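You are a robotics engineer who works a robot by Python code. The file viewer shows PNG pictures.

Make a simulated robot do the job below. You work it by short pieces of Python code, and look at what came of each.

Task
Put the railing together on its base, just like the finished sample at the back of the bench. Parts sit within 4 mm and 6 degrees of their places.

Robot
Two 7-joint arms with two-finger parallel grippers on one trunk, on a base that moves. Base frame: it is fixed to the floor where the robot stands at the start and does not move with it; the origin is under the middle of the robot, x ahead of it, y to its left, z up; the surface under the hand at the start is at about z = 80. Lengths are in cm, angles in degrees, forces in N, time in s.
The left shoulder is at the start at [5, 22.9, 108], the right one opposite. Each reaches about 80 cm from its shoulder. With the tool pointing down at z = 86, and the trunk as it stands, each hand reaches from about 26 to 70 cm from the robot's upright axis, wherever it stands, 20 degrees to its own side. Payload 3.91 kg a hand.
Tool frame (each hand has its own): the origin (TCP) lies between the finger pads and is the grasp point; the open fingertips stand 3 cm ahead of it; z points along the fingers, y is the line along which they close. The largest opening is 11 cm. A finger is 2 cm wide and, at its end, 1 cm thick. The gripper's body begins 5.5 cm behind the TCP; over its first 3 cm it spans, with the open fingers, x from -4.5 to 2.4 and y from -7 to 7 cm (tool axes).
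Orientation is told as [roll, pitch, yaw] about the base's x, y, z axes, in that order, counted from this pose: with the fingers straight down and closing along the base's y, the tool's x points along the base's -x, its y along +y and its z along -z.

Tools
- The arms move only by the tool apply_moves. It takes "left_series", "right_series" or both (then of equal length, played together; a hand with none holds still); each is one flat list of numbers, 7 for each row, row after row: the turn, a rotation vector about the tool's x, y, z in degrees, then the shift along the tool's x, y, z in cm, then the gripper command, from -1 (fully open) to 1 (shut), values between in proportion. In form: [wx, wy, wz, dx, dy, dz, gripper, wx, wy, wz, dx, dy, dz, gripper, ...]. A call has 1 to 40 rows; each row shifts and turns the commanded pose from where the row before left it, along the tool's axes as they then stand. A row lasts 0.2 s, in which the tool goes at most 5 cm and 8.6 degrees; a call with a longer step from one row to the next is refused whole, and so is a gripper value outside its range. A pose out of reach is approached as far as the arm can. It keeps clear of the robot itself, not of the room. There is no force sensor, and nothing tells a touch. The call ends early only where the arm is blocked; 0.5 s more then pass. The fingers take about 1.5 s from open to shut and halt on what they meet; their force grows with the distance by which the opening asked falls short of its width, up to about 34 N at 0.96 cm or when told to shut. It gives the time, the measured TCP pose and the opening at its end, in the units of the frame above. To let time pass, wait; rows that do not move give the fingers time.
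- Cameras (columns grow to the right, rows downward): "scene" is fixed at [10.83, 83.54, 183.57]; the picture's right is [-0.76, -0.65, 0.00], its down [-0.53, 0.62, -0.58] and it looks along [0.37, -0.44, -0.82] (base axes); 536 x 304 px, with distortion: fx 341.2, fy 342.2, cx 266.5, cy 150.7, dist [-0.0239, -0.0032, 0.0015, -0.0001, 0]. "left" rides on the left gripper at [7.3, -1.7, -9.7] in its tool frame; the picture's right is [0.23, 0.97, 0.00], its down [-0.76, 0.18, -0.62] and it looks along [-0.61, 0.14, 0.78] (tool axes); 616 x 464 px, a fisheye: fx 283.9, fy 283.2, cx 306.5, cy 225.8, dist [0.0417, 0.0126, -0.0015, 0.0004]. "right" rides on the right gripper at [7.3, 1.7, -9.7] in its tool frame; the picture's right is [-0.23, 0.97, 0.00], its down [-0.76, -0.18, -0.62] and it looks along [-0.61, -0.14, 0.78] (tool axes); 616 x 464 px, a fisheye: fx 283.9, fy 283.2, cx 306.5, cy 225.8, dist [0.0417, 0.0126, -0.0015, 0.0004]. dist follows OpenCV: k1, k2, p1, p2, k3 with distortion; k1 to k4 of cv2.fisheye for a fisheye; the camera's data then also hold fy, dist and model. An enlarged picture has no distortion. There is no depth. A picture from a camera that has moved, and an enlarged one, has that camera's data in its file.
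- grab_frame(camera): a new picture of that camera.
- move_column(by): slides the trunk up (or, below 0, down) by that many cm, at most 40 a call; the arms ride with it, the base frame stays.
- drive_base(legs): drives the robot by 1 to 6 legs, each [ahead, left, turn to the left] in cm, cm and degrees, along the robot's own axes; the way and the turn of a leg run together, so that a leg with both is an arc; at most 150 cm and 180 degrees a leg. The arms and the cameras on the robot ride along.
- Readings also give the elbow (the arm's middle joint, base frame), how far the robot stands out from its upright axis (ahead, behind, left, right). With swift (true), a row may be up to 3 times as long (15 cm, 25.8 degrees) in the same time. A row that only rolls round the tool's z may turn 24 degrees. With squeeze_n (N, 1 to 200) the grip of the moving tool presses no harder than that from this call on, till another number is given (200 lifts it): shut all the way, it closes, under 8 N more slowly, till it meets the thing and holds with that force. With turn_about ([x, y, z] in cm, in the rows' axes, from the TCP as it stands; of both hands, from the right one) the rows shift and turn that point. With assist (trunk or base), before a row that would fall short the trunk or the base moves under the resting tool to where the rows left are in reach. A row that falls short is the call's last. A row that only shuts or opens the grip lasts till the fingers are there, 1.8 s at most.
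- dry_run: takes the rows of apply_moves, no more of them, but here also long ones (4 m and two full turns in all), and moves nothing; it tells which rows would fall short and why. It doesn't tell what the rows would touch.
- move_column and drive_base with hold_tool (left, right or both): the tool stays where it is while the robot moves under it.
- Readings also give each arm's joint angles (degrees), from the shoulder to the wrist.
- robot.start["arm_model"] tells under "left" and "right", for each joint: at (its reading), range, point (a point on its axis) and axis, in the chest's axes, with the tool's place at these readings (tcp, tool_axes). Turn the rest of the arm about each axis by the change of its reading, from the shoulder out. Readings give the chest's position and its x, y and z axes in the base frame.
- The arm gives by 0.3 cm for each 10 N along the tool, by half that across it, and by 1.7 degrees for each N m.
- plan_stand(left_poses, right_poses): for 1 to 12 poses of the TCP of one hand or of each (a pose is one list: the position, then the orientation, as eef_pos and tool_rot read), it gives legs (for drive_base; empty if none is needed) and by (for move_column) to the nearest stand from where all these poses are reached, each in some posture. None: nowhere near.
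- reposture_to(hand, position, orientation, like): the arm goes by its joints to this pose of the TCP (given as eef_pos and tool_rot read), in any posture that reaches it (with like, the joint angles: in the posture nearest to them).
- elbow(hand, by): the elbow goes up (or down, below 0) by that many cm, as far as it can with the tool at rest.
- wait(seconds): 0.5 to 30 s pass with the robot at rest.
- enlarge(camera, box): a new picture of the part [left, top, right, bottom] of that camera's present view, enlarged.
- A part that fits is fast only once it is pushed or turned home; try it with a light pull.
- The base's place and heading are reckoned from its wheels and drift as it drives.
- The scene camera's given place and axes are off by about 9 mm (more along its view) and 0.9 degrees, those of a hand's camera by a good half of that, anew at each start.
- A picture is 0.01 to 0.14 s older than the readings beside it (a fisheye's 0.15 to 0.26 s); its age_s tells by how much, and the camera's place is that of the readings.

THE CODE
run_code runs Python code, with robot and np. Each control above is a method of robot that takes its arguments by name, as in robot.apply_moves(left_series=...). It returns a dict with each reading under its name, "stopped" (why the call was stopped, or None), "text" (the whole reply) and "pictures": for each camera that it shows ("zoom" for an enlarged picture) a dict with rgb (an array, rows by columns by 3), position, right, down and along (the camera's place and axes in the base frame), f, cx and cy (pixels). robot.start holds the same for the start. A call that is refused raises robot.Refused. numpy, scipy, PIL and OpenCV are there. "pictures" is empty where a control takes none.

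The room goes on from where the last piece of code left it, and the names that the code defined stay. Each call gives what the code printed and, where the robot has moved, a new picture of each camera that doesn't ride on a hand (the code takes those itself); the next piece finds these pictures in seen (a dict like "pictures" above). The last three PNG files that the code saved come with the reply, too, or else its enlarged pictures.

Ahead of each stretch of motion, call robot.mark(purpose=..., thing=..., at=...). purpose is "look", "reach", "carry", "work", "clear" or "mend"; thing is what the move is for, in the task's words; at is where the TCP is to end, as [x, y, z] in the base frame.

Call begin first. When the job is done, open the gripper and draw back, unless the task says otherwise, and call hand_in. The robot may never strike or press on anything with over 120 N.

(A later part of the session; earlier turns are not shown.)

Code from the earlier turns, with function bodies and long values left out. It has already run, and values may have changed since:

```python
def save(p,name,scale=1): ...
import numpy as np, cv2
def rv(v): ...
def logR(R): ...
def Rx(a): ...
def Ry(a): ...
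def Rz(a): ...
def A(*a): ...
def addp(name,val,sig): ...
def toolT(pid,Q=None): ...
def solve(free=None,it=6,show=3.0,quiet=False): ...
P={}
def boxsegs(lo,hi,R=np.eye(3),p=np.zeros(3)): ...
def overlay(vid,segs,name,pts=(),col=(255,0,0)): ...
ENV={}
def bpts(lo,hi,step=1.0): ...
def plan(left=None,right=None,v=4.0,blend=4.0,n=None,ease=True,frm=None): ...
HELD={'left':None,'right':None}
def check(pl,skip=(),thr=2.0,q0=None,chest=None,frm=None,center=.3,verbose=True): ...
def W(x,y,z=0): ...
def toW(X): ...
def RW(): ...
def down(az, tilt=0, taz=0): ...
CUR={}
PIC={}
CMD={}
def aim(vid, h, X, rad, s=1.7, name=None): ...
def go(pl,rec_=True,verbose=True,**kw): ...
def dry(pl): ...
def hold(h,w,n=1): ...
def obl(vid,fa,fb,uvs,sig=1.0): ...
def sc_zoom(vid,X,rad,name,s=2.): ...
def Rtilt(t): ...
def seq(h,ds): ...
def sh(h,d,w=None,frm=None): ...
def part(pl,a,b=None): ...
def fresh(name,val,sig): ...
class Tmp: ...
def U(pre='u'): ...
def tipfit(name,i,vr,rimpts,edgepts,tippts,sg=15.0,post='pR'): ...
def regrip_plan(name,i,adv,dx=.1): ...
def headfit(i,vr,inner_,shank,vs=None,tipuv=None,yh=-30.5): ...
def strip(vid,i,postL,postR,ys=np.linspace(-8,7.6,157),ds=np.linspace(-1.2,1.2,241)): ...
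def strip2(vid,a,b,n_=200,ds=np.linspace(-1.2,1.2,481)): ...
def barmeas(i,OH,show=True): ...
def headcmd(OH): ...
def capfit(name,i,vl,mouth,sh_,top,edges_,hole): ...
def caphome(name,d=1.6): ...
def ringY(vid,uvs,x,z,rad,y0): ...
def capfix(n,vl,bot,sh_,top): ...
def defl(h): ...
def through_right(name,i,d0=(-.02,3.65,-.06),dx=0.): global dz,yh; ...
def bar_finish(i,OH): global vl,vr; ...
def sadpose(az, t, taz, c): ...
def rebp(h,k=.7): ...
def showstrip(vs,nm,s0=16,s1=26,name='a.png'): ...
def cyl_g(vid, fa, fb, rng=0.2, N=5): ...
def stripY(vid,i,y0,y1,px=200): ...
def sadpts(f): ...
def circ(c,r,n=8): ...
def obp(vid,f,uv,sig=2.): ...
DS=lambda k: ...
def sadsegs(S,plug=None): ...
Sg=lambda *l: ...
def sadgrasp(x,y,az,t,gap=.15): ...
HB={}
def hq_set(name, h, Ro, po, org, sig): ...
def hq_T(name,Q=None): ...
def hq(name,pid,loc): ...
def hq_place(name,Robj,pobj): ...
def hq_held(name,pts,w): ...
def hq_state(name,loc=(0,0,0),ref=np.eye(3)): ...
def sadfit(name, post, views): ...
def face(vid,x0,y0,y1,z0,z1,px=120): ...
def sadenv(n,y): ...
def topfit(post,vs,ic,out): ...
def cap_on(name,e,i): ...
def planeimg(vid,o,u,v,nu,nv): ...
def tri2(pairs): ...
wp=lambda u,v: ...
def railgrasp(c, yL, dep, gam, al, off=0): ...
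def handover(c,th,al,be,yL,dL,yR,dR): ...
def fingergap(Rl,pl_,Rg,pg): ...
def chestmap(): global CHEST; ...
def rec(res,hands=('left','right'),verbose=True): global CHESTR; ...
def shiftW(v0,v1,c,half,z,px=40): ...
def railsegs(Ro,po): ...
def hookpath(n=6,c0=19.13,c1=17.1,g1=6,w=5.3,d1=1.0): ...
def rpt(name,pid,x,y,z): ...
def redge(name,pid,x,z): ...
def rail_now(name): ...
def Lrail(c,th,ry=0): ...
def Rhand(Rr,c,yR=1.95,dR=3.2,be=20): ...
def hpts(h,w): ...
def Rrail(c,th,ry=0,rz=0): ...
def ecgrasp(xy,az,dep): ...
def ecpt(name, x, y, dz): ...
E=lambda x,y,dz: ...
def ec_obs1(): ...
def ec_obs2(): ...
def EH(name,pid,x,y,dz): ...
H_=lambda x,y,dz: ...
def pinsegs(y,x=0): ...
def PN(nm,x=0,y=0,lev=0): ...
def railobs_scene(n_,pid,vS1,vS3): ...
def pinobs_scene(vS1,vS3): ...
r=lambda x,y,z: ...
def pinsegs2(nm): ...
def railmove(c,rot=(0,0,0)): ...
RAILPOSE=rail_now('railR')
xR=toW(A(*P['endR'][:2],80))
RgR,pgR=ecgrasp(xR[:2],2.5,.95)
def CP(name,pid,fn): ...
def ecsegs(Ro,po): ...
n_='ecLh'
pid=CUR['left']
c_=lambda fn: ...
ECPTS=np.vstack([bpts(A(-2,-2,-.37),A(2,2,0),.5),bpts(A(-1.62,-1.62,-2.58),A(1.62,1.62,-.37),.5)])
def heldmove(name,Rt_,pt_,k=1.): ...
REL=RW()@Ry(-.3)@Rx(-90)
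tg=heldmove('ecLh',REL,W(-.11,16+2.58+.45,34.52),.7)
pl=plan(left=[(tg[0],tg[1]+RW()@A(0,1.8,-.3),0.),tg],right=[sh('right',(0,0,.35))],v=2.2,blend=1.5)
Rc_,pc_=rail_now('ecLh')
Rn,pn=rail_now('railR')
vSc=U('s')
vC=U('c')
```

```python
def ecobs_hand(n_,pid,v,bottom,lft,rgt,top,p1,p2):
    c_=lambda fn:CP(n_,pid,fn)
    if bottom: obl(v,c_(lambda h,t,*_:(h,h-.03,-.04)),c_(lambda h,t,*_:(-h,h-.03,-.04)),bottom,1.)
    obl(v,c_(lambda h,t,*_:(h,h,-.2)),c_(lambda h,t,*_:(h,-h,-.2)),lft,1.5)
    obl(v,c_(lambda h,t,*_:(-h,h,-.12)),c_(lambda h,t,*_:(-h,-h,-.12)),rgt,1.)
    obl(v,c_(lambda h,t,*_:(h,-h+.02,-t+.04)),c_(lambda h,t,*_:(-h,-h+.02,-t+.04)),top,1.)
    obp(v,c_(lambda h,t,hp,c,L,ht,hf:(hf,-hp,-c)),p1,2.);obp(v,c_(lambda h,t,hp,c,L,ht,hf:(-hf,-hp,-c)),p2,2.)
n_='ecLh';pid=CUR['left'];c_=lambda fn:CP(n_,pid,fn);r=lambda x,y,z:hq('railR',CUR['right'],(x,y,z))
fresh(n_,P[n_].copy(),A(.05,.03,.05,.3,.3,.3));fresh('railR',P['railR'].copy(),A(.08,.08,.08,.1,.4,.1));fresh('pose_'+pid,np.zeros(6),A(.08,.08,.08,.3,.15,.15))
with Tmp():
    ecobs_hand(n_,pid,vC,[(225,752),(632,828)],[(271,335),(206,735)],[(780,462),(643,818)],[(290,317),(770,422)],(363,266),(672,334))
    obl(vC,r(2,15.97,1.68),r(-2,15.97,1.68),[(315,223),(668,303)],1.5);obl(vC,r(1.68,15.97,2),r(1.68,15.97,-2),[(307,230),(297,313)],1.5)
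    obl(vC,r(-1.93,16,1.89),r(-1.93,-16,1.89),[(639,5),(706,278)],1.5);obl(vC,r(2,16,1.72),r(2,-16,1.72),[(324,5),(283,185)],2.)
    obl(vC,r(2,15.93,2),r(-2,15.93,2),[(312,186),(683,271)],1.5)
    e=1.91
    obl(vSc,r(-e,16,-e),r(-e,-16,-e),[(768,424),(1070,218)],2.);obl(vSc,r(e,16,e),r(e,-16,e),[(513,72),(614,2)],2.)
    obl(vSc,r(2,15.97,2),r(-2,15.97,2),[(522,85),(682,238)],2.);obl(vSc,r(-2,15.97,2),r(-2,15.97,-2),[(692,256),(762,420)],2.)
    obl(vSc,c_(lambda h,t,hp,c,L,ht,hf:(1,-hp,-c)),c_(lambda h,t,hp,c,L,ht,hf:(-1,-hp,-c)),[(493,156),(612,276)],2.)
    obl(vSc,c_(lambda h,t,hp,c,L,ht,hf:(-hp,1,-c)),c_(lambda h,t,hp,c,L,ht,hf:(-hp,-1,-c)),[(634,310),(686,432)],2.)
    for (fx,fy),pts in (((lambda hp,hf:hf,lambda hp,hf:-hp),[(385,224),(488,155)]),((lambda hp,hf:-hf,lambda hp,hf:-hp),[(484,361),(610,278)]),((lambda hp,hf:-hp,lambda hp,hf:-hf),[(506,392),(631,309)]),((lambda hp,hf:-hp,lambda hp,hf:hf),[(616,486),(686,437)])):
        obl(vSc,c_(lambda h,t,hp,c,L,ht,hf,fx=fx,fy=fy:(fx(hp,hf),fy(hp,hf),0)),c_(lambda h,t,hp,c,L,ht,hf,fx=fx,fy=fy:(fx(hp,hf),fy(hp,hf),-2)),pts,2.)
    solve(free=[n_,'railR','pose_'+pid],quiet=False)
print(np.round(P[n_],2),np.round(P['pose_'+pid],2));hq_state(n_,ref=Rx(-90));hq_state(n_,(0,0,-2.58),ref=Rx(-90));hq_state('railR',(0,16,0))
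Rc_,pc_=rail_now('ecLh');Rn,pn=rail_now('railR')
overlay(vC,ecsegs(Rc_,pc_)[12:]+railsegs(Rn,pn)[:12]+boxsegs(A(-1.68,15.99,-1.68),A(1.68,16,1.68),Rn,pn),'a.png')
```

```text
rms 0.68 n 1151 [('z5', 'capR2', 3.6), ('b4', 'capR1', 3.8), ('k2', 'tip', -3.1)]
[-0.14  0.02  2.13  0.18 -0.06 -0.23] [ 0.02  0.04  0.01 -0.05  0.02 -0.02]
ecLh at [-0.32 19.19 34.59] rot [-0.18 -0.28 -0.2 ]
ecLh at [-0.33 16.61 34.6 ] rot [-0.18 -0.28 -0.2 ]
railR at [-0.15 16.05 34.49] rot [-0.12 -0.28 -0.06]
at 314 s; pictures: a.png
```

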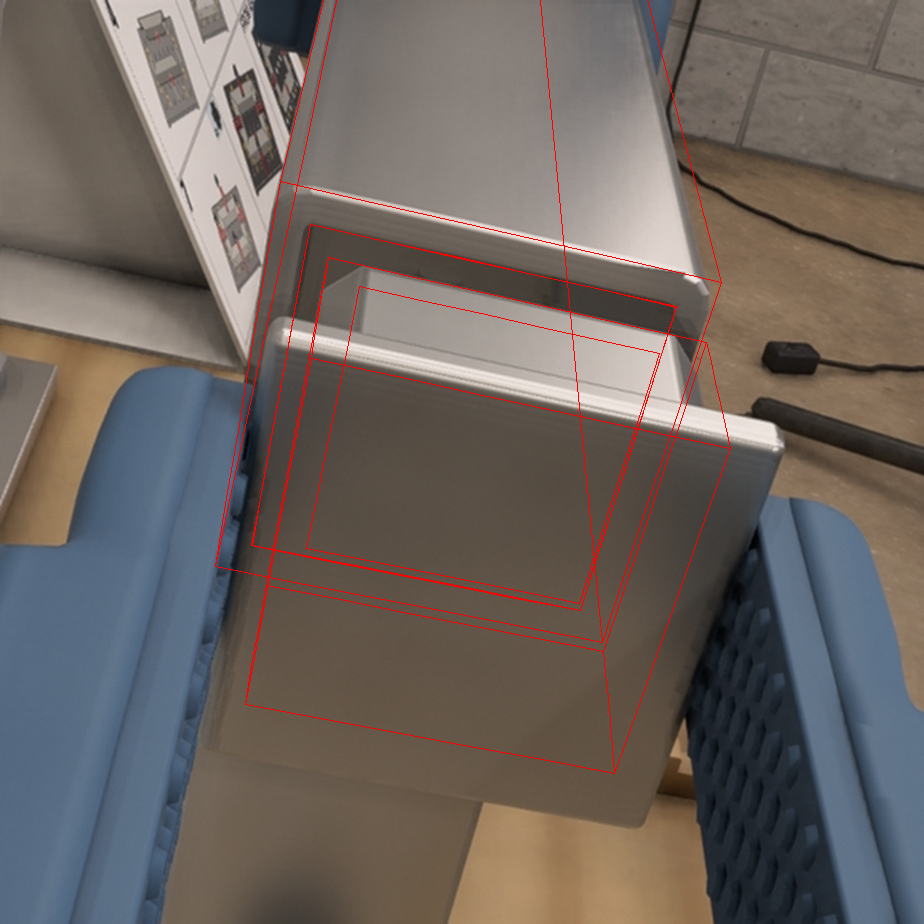

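```python
robot.mark(purpose='work',thing='left end cap',at=(CMD['left'][1]+RW()@A(.2,-2.2,-.12)).tolist())
res=go(seq('left',[(.15,-.2,-.09),(.22,-.55,-.13),(.22,-.9,-.13),(.22,-1.25,-.13)]));hq_state('ecLh',ref=Rx(-90));hq_state('railR',(0,16,0))
vSc=U('s');sc_zoom(vSc,[W(0,17.3,34.5)],15,'s.png')
```

```text
L172 W [ 0.08 20.34 34.54] w 3.93 -cmd(W) [0.   0.47 0.05] [-0.05  0.12 -0.36] fk- [ 0.06 -0.03  0.06] q [70, 71, -71, 90, -6, 77, -90] el [-30, 45, 35]
R172 W [-0.14  0.93 36.05] w 4.02 -cmd(W) [0.03 0.03 0.24] [ 0.11 -0.55 -0.78] fk- [ 0.03 -0.02 -0.06] q [115, 15, -92, 91, -63, 75, -9] el [-7, -35, 51]
t 314.9 trunk 118.34 stopped None
ecLh at [ 0.05 18.21 34.41] rot [-0.02 -0.23 -0.19]
railR at [-0.01 15.99 34.48] rot [-0.14 -0.31 -0.37]
at 315 s; pictures: scene, s.png
```

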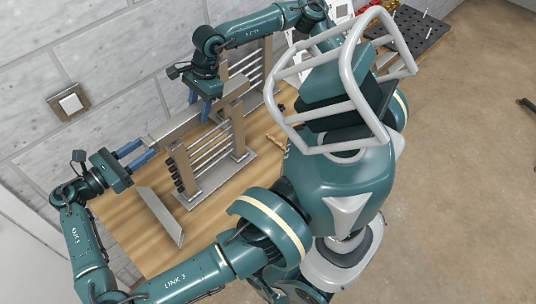

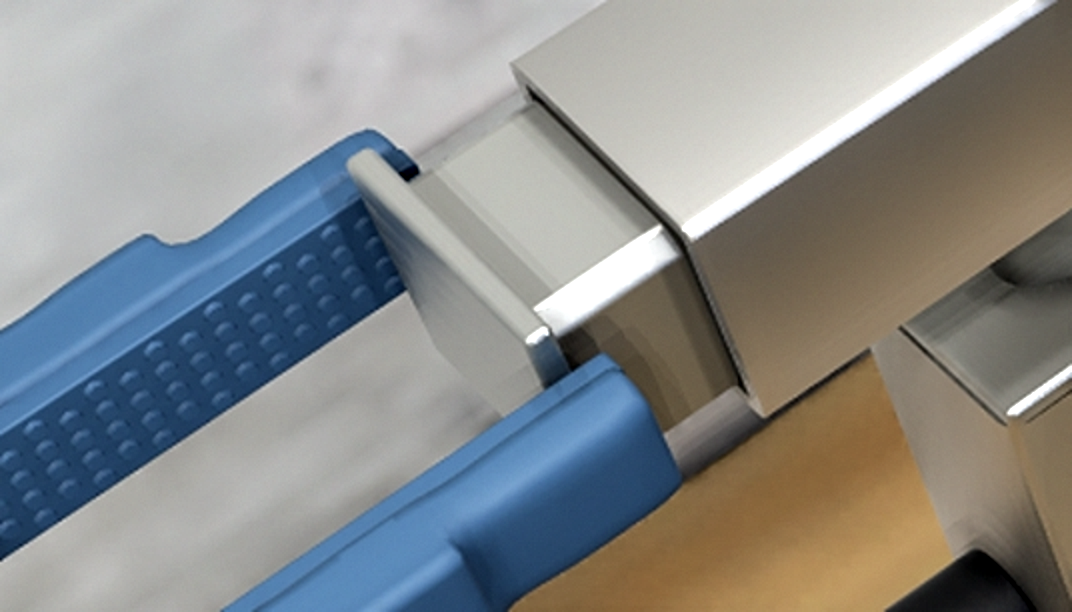

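```python
res=go(seq('left',[(-.1,-.1,.04),(-.14,-.35,.06),(-.14,-.55,.06)]));hq_state('ecLh',ref=Rx(-90));hq_state('railR',(0,16,0))
vSc=U('s');sc_zoom(vSc,[W(0,17.3,34.5)],15,'s.png')
```

```text
L173 W [-0.05 19.54 34.58] w 3.93 -cmd(W) [0.01 0.21 0.03] [-0.14  0.05 -0.35] fk- [0.08 0.01 0.03] q [70, 71, -71, 92, -6, 75, -90] el [-30, 45, 35]
R173 W [-0.15  1.   36.07] w 4.02 -cmd(W) [0.03 0.11 0.26] [ 0.1  -0.58 -0.63] fk- [ 0.04  0.04 -0.03] q [115, 15, -92, 90, -63, 75, -9] el [-7, -34, 51]
t 315.8 trunk 118.33 stopped None
ecLh at [-0.08 17.41 34.46] rot [-0.11 -0.31 -0.18]
railR at [-0.06 16.06 34.5 ] rot [-0.14 -0.34 -0.22]
at 316 s; pictures: scene, s.png
```

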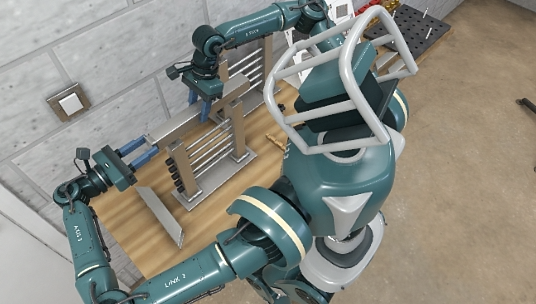

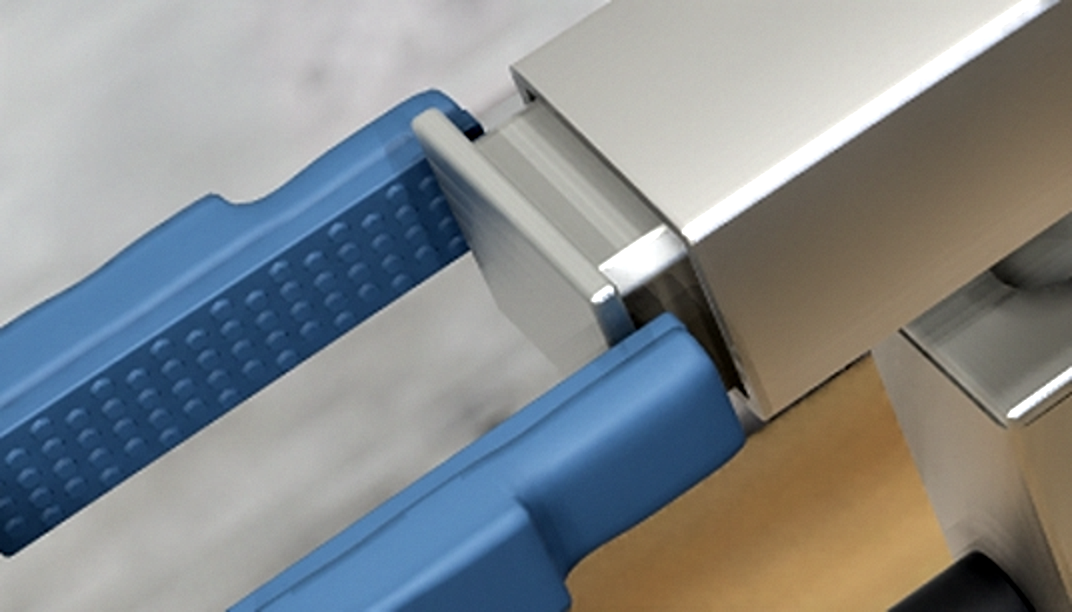

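```python
R,p,w=CMD['left'];e=lambda d:p+RW()@A(*d)
res=go({'left':[(R,e((0,-.22,0)),0.),(R,e((0,-.42,0)),0.)]},rec_=False)
robot.mark(purpose='work',thing='left end cap',at=e((0,-.1,-.0)).tolist())
res=go({'left':[(R,e((0,-.42,0)),4.9),(R,e((0,.4,0)),4.9),(R,e((0,1.0,0)),4.9)]})
vSc=U('s');sc_zoom(vSc,[W(0,17.3,34.5)],15,'s.png')
```

```text
L174 W [-0.17 20.3  34.8 ] w 4.93 -cmd(W) [-0.1  -0.02  0.24] [-0.1   0.11 -0.35] fk- [0.06 0.06 0.03] q [70, 72, -71, 91, -6, 77, -90] el [-30, 45, 35]
R174 W [-0.15  1.   36.06] w 4.02 -cmd(W) [0.03 0.11 0.26] [ 0.11 -0.6  -0.6 ] fk- [ 0.04  0.04 -0.03] q [115, 15, -92, 90, -63, 75, -9] el [-7, -34, 51]
t 317.8 trunk 118.32 stopped None
at 318 s; pictures: scene, s.png
```

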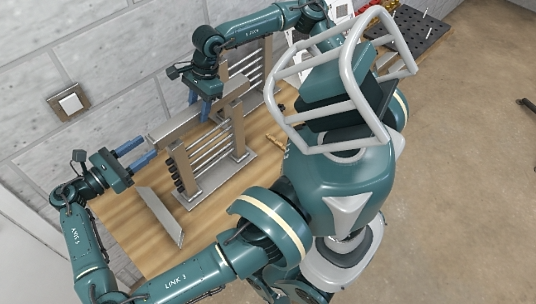

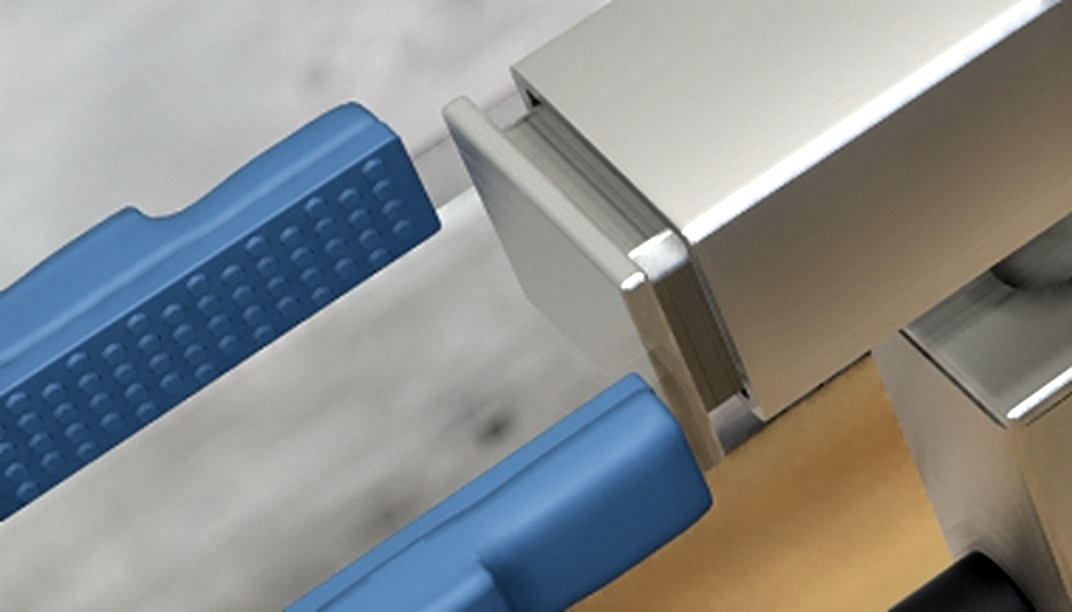

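```python
HELD['left']=None
R,p,w=CMD['left'];e=lambda d:p+RW()@A(*d)
robot.mark(purpose='work',thing='left end cap',at=e((0,-1.0,-.15)).tolist())
res=go({'left':[(R,p,0.)]+[(R,e(d),0.) for d in ((0.03,-.45,-.15),(0.03,-.85,-.18),(0.03,-1.25,-.18),(0.03,-1.6,-.18))]})
hq_state('railR',(0,16,0))
vSc=U('s');sc_zoom(vSc,[W(0,17.3,34.5)],15,'s.png')
```

```text
L175 W [-0.11 19.22 34.49] w 0.0 -cmd(W) [-0.07  0.5   0.11] [-0.14  0.06 -0.25] fk- [ 0.06 -0.02  0.02] q [71, 71, -73, 92, -5, 74, -91] el [-29, 44, 35]
R175 W [-0.14  0.9  36.07] w 4.02 -cmd(W) [0.04 0.   0.27] [ 0.12 -0.6  -0.64] fk- [ 0.06 -0.02 -0.02] q [115, 15, -92, 91, -63, 75, -9] el [-7, -35, 51]
t 319.9 trunk 118.33 stopped None
railR at [-0.04 15.96 34.51] rot [-0.13 -0.36 -0.22]
at 320 s; pictures: scene, s.png
```

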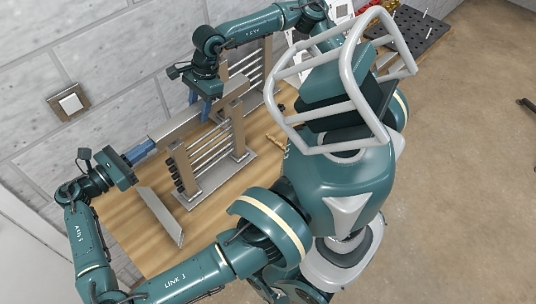

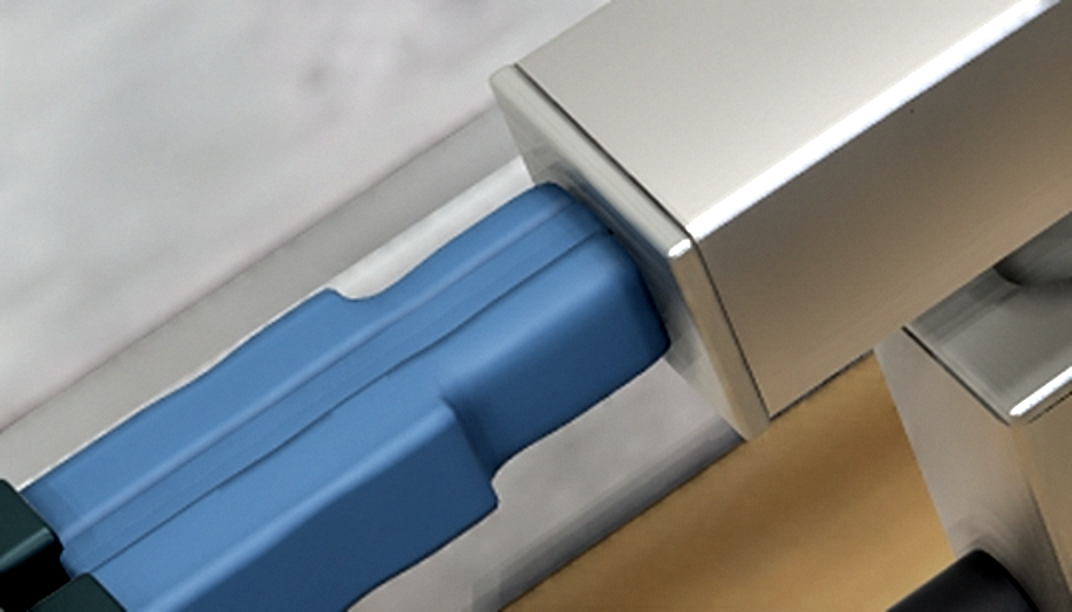

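```python
R0_,p0_,_=CMD['right'];pu=p0_+A(0,0,.25)
robot.mark(purpose='clear',thing='handrail',at=(pu-R0_[:,2]*5.5).tolist())
Ll=sh('left',(0,.5,0))
res=go({'left':[Ll],'right':[(R0_,pu,0.)]},rec_=False)
res=go({'right':[(R0_,pu,5.5)]},rec_=False)
HELD['right']=None
b=plan(right=[(R0_,pu-R0_[:,2]*5.5,5.5),(RW()@Rz(-25)@Ry(-10)@down(90),W(-2,-22,40.5),5.5),(RW()@Ry(-12)@Rx(-10)@down(30),W(-7,-46,25),5.5),(RgR,pgR+A(0,0,8),5.5),(RgR,pgR+A(0,0,3),5.5)],v=4.2,blend=5)
check(b,thr=4)
robot.mark(purpose='reach',thing='right end cap',at=pgR.tolist())
res=go(b)
save(PIC['right'],'r.png',1.6)
vE=U('e');aim(vE,'right',[W(xR[0]+a,xR[1]+b_,2.5) for a,b_ in((-2.5,-2.5),(2.5,2.5),(-2.5,2.5),(2.5,-2.5))],14,1.5,'a.png')
vS=U('s');sc_zoom(vS,[W(0,-16,33),W(0,16,33)],9,'s.png')
```

```text
rows 21 ikerr {'right': 0.0} self 14.0 ('finger', 'finger', 0)
  near: ['r rail-finger 0.7@1', 'r mitre1-finger 2.4@20', 'r endR-finger 3.0@20']
  right q end [90.0, 113.0, -113.0, 118.0, -101.0, 69.0, 9.0] margin [38.0, 31.0, 34.0, 9.0, 63.0, 14.0, 155.0] elbow [18.0, -10.0, 118.0]
L176 W [-0.13 19.35 34.45] w 0.0 -cmd(W) [-0.1   0.13  0.07] [-0.06  0.07 -0.37] fk- [ 0.05 -0.04  0.  ] q [72, 71, -73, 92, -5, 75, -91] el [-29, 45, 35]
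R176 W [-15.4  -56.72   7.7 ] w 5.47 -cmd(W) [-0.38  0.53  0.  ] [ 0.17 -0.44 -0.63] fk- [ 0.06  0.04 -0.02] q [116, 121, -128, 119, -109, 84, 6] el [-45, -59, 31]
t 326.6 trunk 118.12 stopped None
at 327 s; pictures: scene, r.png, a.png, s.png
```

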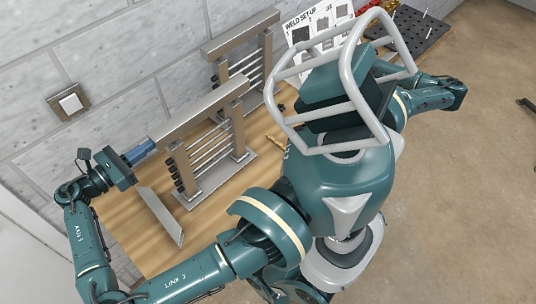

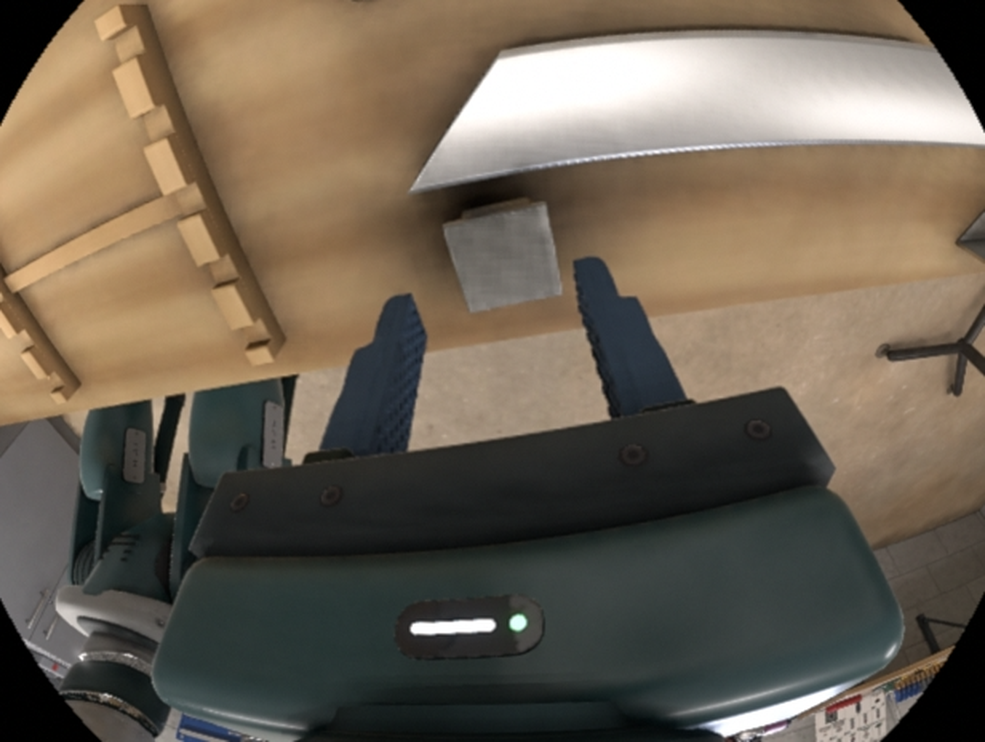

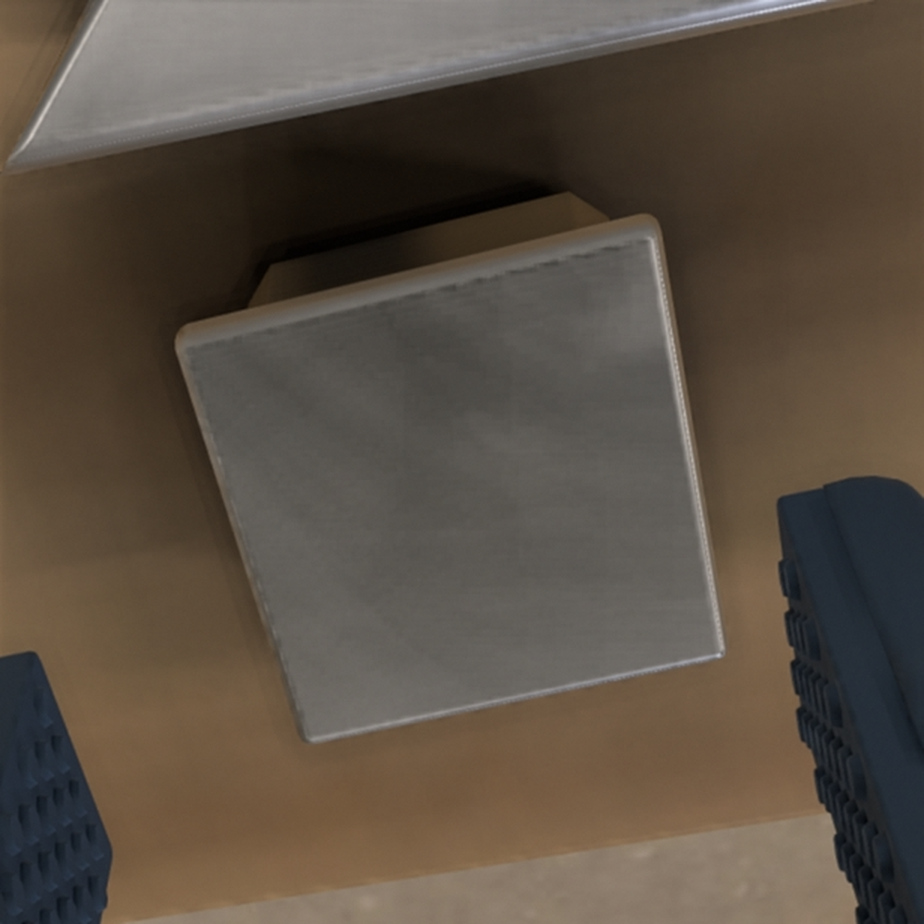

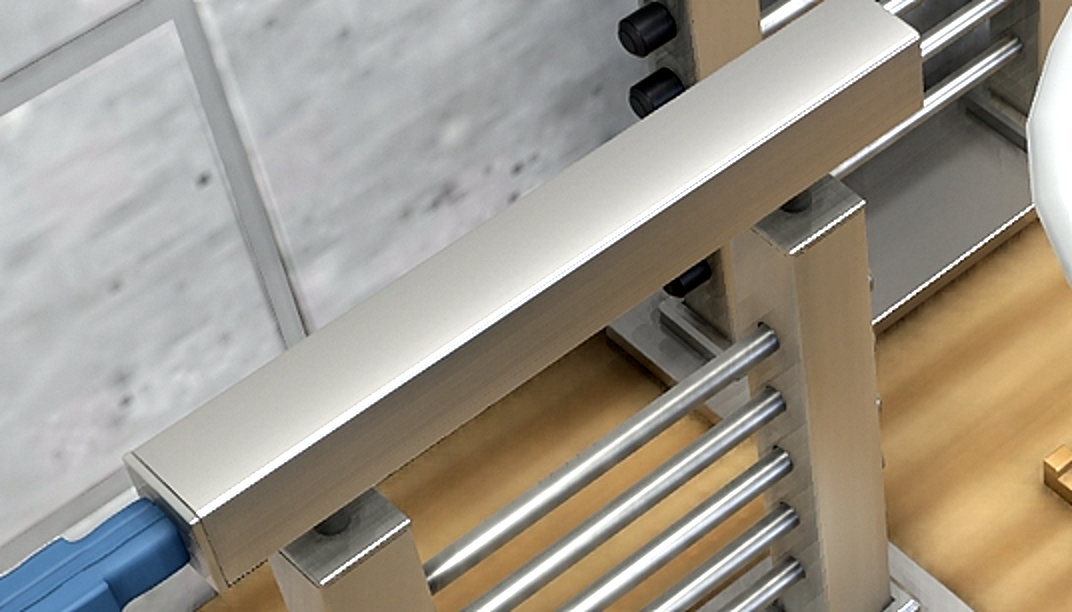

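```python
addp('ecR',A(P['endR'][0],P['endR'][1],P['endR'][2]+90,2.58),A(.6,.6,5,.1))
def CW(fn):
    def f(Q):
        e=Q['ecR'];return A(e[0],e[1],Q['zt'][0]+e[3])+Rz(e[2])@A(*fn(*Q['decap']))
    return f
def ecobs_right(c_,v,bottom,lft,rgt,top,p1,p2):
    if bottom: obl(v,c_(lambda h,t,*_:(h,h-.03,-.04)),c_(lambda h,t,*_:(-h,h-.03,-.04)),bottom,1.)
    obl(v,c_(lambda h,t,*_:(h,h,-.12)),c_(lambda h,t,*_:(h,-h,-.12)),lft,1.)
    obl(v,c_(lambda h,t,*_:(-h,h,-.2)),c_(lambda h,t,*_:(-h,-h,-.2)),rgt,1.5)
    obl(v,c_(lambda h,t,*_:(h,-h+.02,-t+.04)),c_(lambda h,t,*_:(-h,-h+.02,-t+.04)),top,1.)
    obp(v,c_(lambda h,t,hp,c,L,ht,hf:(hf,-hp,-c)),p1,2.);obp(v,c_(lambda h,t,hp,c,L,ht,hf:(-hf,-hp,-c)),p2,2.)
with Tmp():
    ecobs_right(CW,vE,[(317,743),(716,659)],[(177,355),(300,733)],[(663,232),(725,642)],[(192,322),(640,213)],(272,264),(566,192))
    solve(free=['ecR'],quiet=False)
xR=toW(A(*P['ecR'][:2],80));azR=P['ecR'][2]-90-P['base'][2];print(np.round(xR,2),round(azR,2),P['ecR'][3])
overlay(vE,ecsegs(Rz(P['ecR'][2]),A(*P['ecR'][:2],P['zt'][0]+P['ecR'][3])),'a.png')
```

```text
rms 0.68 n 1121 [('z5', 'capR2', 3.6), ('b4', 'capR1', 3.8), ('k2', 'tip', -3.1)]
[-15.01 -57.15  -0.03] 2.86 2.554413984452641
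at 327 s; pictures: a.png
```

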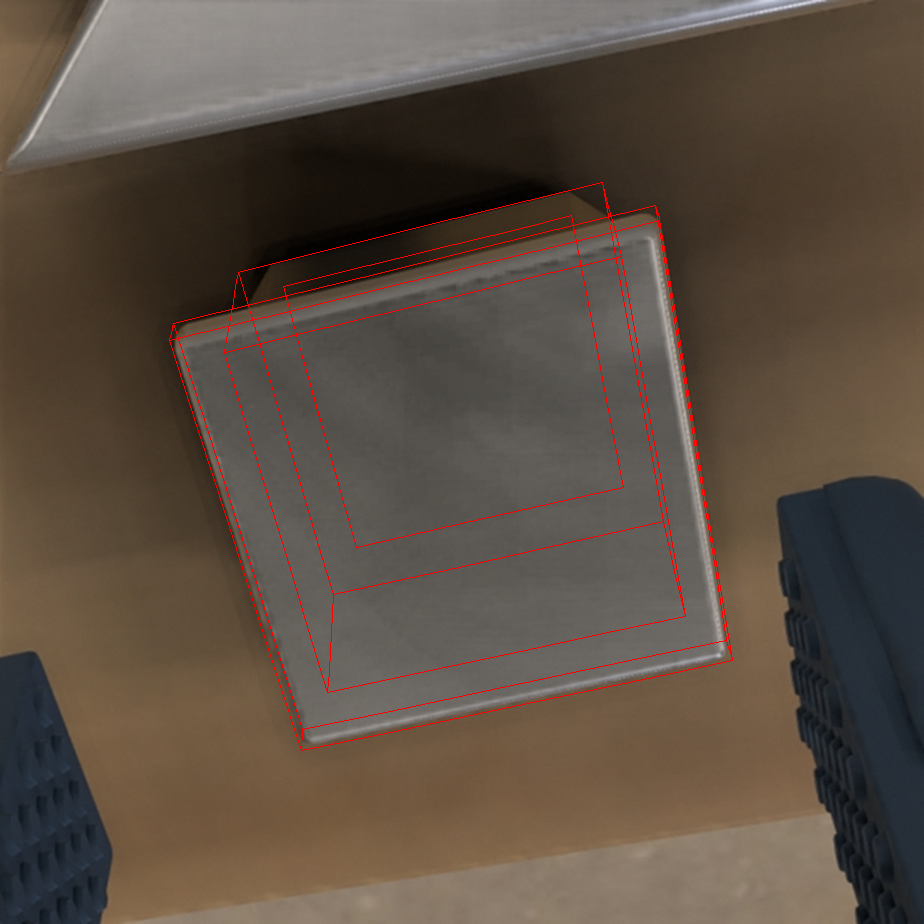

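```python
g=robot.grab_frame(camera='right')['pictures']['right'];print(np.round(A(*g['position'])-A(*PIC['right']['position']),2))
ECZ=2.56;RgR,pgR=ecgrasp(xR[:2],azR,.88)
Rm,pm=toolT(CUR['right']);R,p,w=CMD['right']
tg=(rv(logR(R@Rm.T))@RgR,pgR+.75*(p-pm),5.5)
pl=plan(right=[tg],v=1.3)
res=go(pl);print(np.round(toW(pgR),2))
vE2=U('e');aim(vE2,'right',[W(xR[0]+a,xR[1]+b_,2.5) for a,b_ in((-2.5,-2.5),(2.5,2.5),(-2.5,2.5),(2.5,-2.5))],14,1.5,'a.png')
overlay(vE2,ecsegs(Rz(P['ecR'][2]),A(*P['ecR'][:2],P['zt'][0]+P['ecR'][3]))[:12],'a.png')
```

```text
[0. 0. 0.]
L177 W [-0.11 19.36 34.42] w 0.0 -cmd(W) [-0.07  0.14  0.05] [-0.04  0.15 -0.34] fk- [ 0.05 -0.    0.  ] q [71, 71, -73, 92, -5, 75, -91] el [-29, 45, 35]
R177 W [-15.05 -57.34   4.76] w 5.47 -cmd(W) [-0.33  0.2   0.08] [-0.01 -0.39 -0.36] fk- [ 0.02  0.08 -0.  ] q [116, 119, -134, 115, -110, 78, 5] el [-44, -59, 31]
t 327.5 trunk 118.36 stopped None
[-15.01 -57.15   4.68]
at 328 s; pictures: scene, a.png
```

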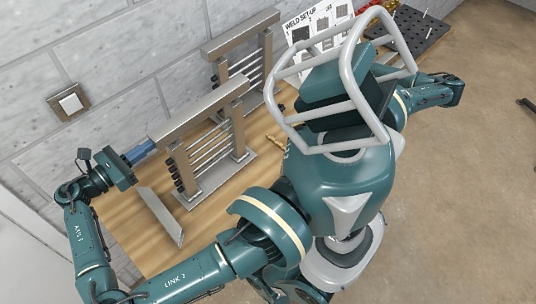

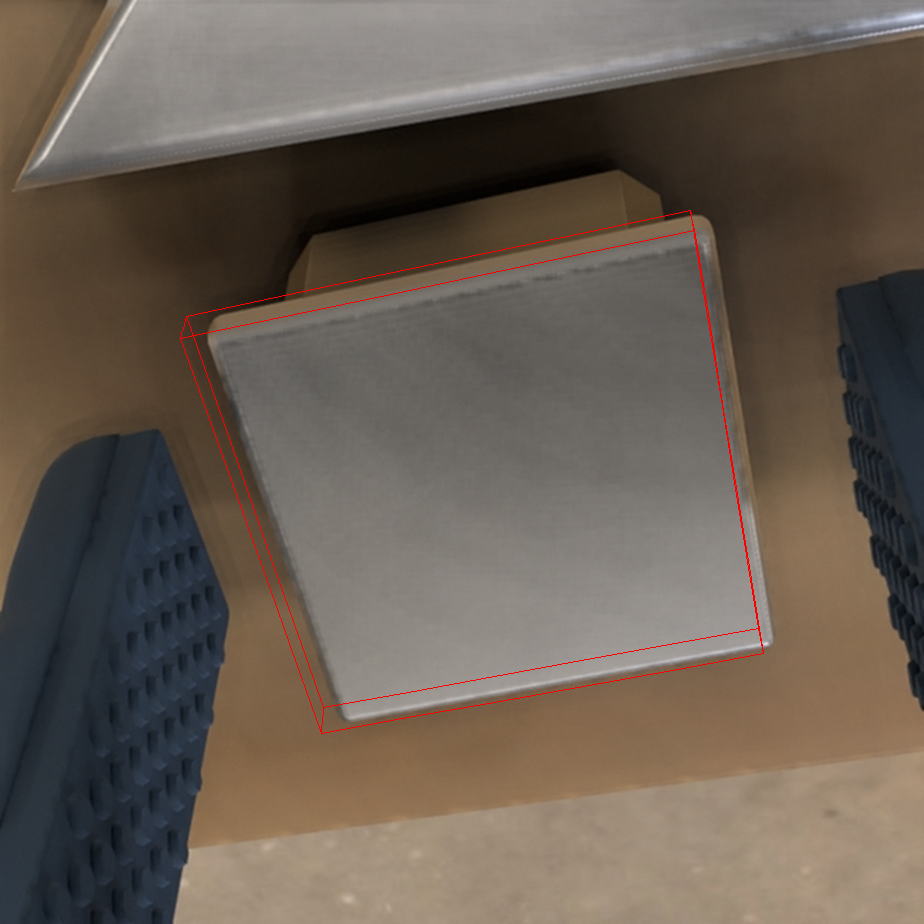

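```python
res=go(hold('right',0.),squeeze_n=200)
vE3=U('e');aim(vE3,'right',[W(xR[0]+a,xR[1]+b_,2.5) for a,b_ in((-2.5,-2.5),(2.5,2.5),(-2.5,2.5),(2.5,-2.5))],14,1.5,'a.png')
vS3=U('s');sc_zoom(vS3,[W(0,-17.5,34.5)],17,'s2.png')
```

```text
L178 W [-0.12 19.36 34.44] w 0.0 -cmd(W) [-0.08  0.14  0.06] [-0.07  0.12 -0.33] fk- [ 0.06 -0.01  0.01] q [71, 71, -73, 92, -5, 75, -91] el [-29, 45, 35]
R178 W [-15.07 -57.35   4.76] w 3.92 -cmd(W) [-0.35  0.2   0.08] [ 0.02 -0.44 -0.39] fk- [ 0.    0.08 -0.01] q [116, 119, -134, 115, -110, 78, 5] el [-44, -60, 31]
t 328.6 trunk 118.38 stopped None
at 329 s; pictures: scene, a.png, s2.png
```

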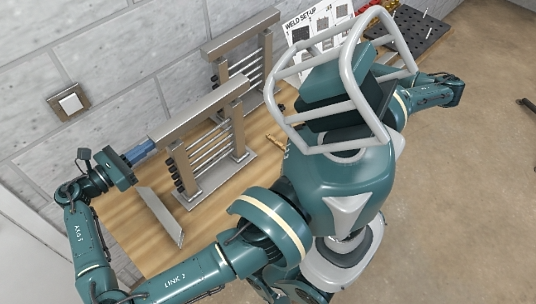

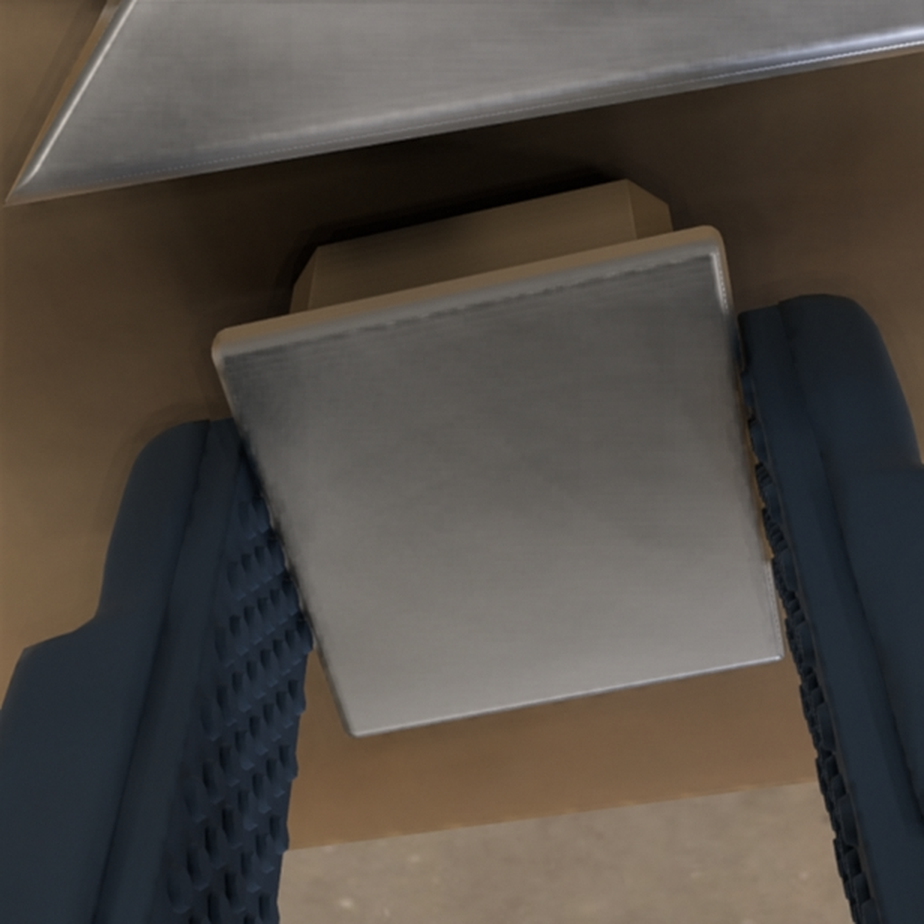

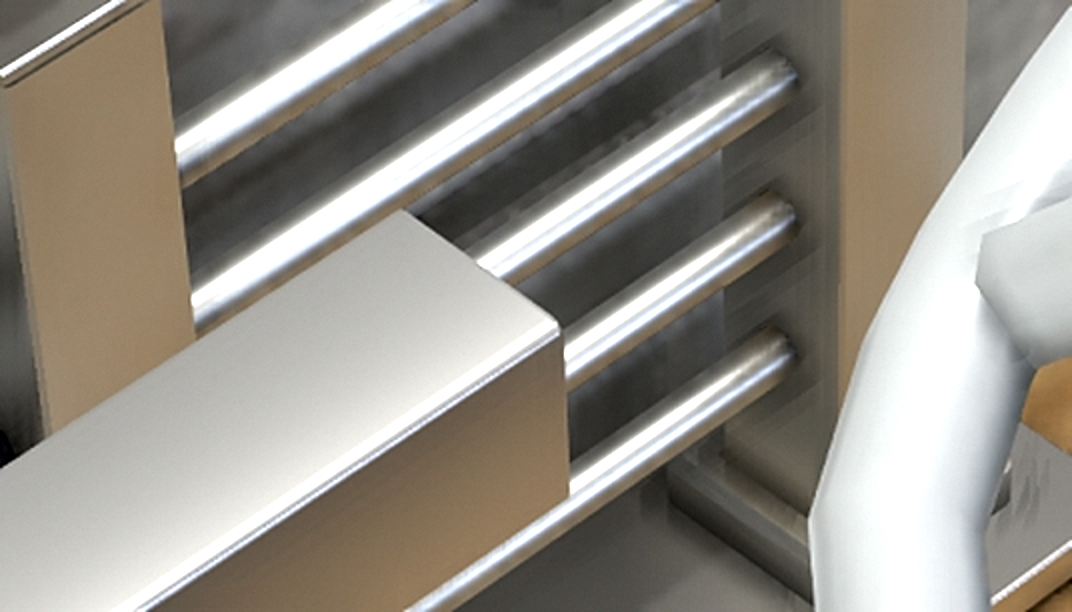

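```python
n_='ecRh';pid=CUR['right']
Rm,pm=toolT(pid)
hq_set(n_,'right',Rz(P['ecR'][2]),A(*P['ecR'][:2],P['zt'][0]+2.58),(0,0,0),A(.3,.3,.3,1,1,1))
e_=P[n_].copy();e_[1]=0;fresh(n_,e_,A(.3,.04,.15,.5,.4,.6))
c_=lambda fn:CP(n_,pid,fn)
with Tmp():
    ecobs_right(c_,vE3,[(360,738),(776,661)],[(213,362),(347,728)],[(724,245),(785,645)],[(228,327),(702,225)],(318,246),(626,179))
    solve(free=[n_],quiet=False)
print(np.round(P[n_],2));hq_state(n_)
hq_held(n_,ECPTS,3.92);ENV.pop('endR',None)
RER=RW()@Ry(-.3)@Rx(90)@Rz(180)
Rt,pt=hq_place(n_,RER,W(-.17,-16-2.58-.7,34.55));print(np.round(toW(pt),2),np.round(logR(Rt@Rtilt(90).T),1))
Rt=rv(logR(CMD['right'][0]@Rm.T))@Rt
pl=plan(right=[sh('right',(-.2,0,4.5)),(RW()@Ry(-10)@Rx(25)@down(30),W(-9,-47,17),0.),(RW()@Rx(70)@down(72),W(-2,-31,31),0.),(Rt,pt+RW()@A(0,-3,0),0.),(Rt,pt,0.)],v=4.0,blend=4)
check(pl,thr=4);dry(pl)
```

```text
rms 0.68 n 1121 [('z5', 'capR2', 3.6), ('b4', 'capR1', 3.8), ('k2', 'tip', -3.1)]
[0.03 0.02 2.06 0.14 0.08 0.45]
ecRh at [-15.04 -57.37   2.7 ] rot [ 0.05  0.18 93.3 ]
[ -0.19 -21.34  34.52] [ 0.1 -0.1 -0.1]
rows 21 ikerr {'right': 0.01} self 32.9 ('finger', 'held', 20)
  near: ['r rail-held 0.7@20', 'r mitre1-held 1.0@0', 'r table-held 1.4@0', 'r mitre1-finger 2.1@0', 'r rail-finger 2.4@20', 'r table-finger 3.0@0']
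  right q end [86.0, 76.0, -93.0, 115.0, 2.0, 47.0, -98.0] margin [58.0, 30.0, 18.0, 23.0, 56.0, 36.0, 74.0] elbow [37.0, -11.0, 118.0]
dry: every row is in reach
at 329 s; pictures: scene
```

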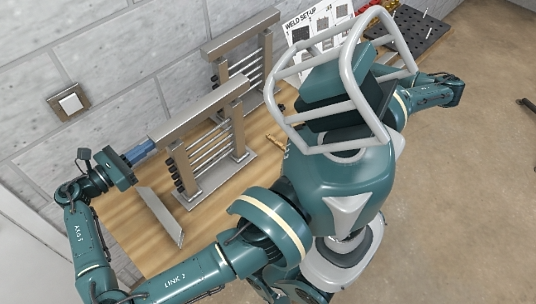

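```python
robot.mark(purpose='carry',thing='right end cap',at=pt.tolist())
res=go(pl);hq_state('ecRh',ref=Rx(90)@Rz(180))
Rc_,pc_=rail_now('ecRh')
vSc=U('s');sc_zoom(vSc,[W(0,-17.5,34.5)],14,'s.png')
vC=U('c');aim(vC,'right',[W(a,y,z) for a in(-2.5,2.5) for y in(-15,-19.5) for z in(32.5,37)],8,1.5,'a.png')
overlay(vSc,ecsegs(Rc_,pc_)+railsegs(*RAILPOSE)[:12],'s2.png')
```

```text
L179 W [-0.12 19.34 34.44] w 0.0 -cmd(W) [-0.09  0.12  0.06] [-0.07  0.08 -0.36] fk- [ 0.05 -0.02 -0.  ] q [72, 71, -73, 92, -5, 75, -91] el [-29, 45, 35]
R179 W [ -0.4  -21.08  34.79] w 3.92 -cmd(W) [-0.21  0.26  0.28] [-0.16 -0.31 -0.39] fk- [ 0.04  0.04 -0.  ] q [112, 74, -121, 116, 12, 46, -106] el [-23, -59, 41]
t 333.3 trunk 118.04 stopped None
ecRh at [ -0.38 -19.02  34.82] rot [-0.17 -0.17 -0.01]
at 333 s; pictures: scene, s.png, a.png, s2.png
```

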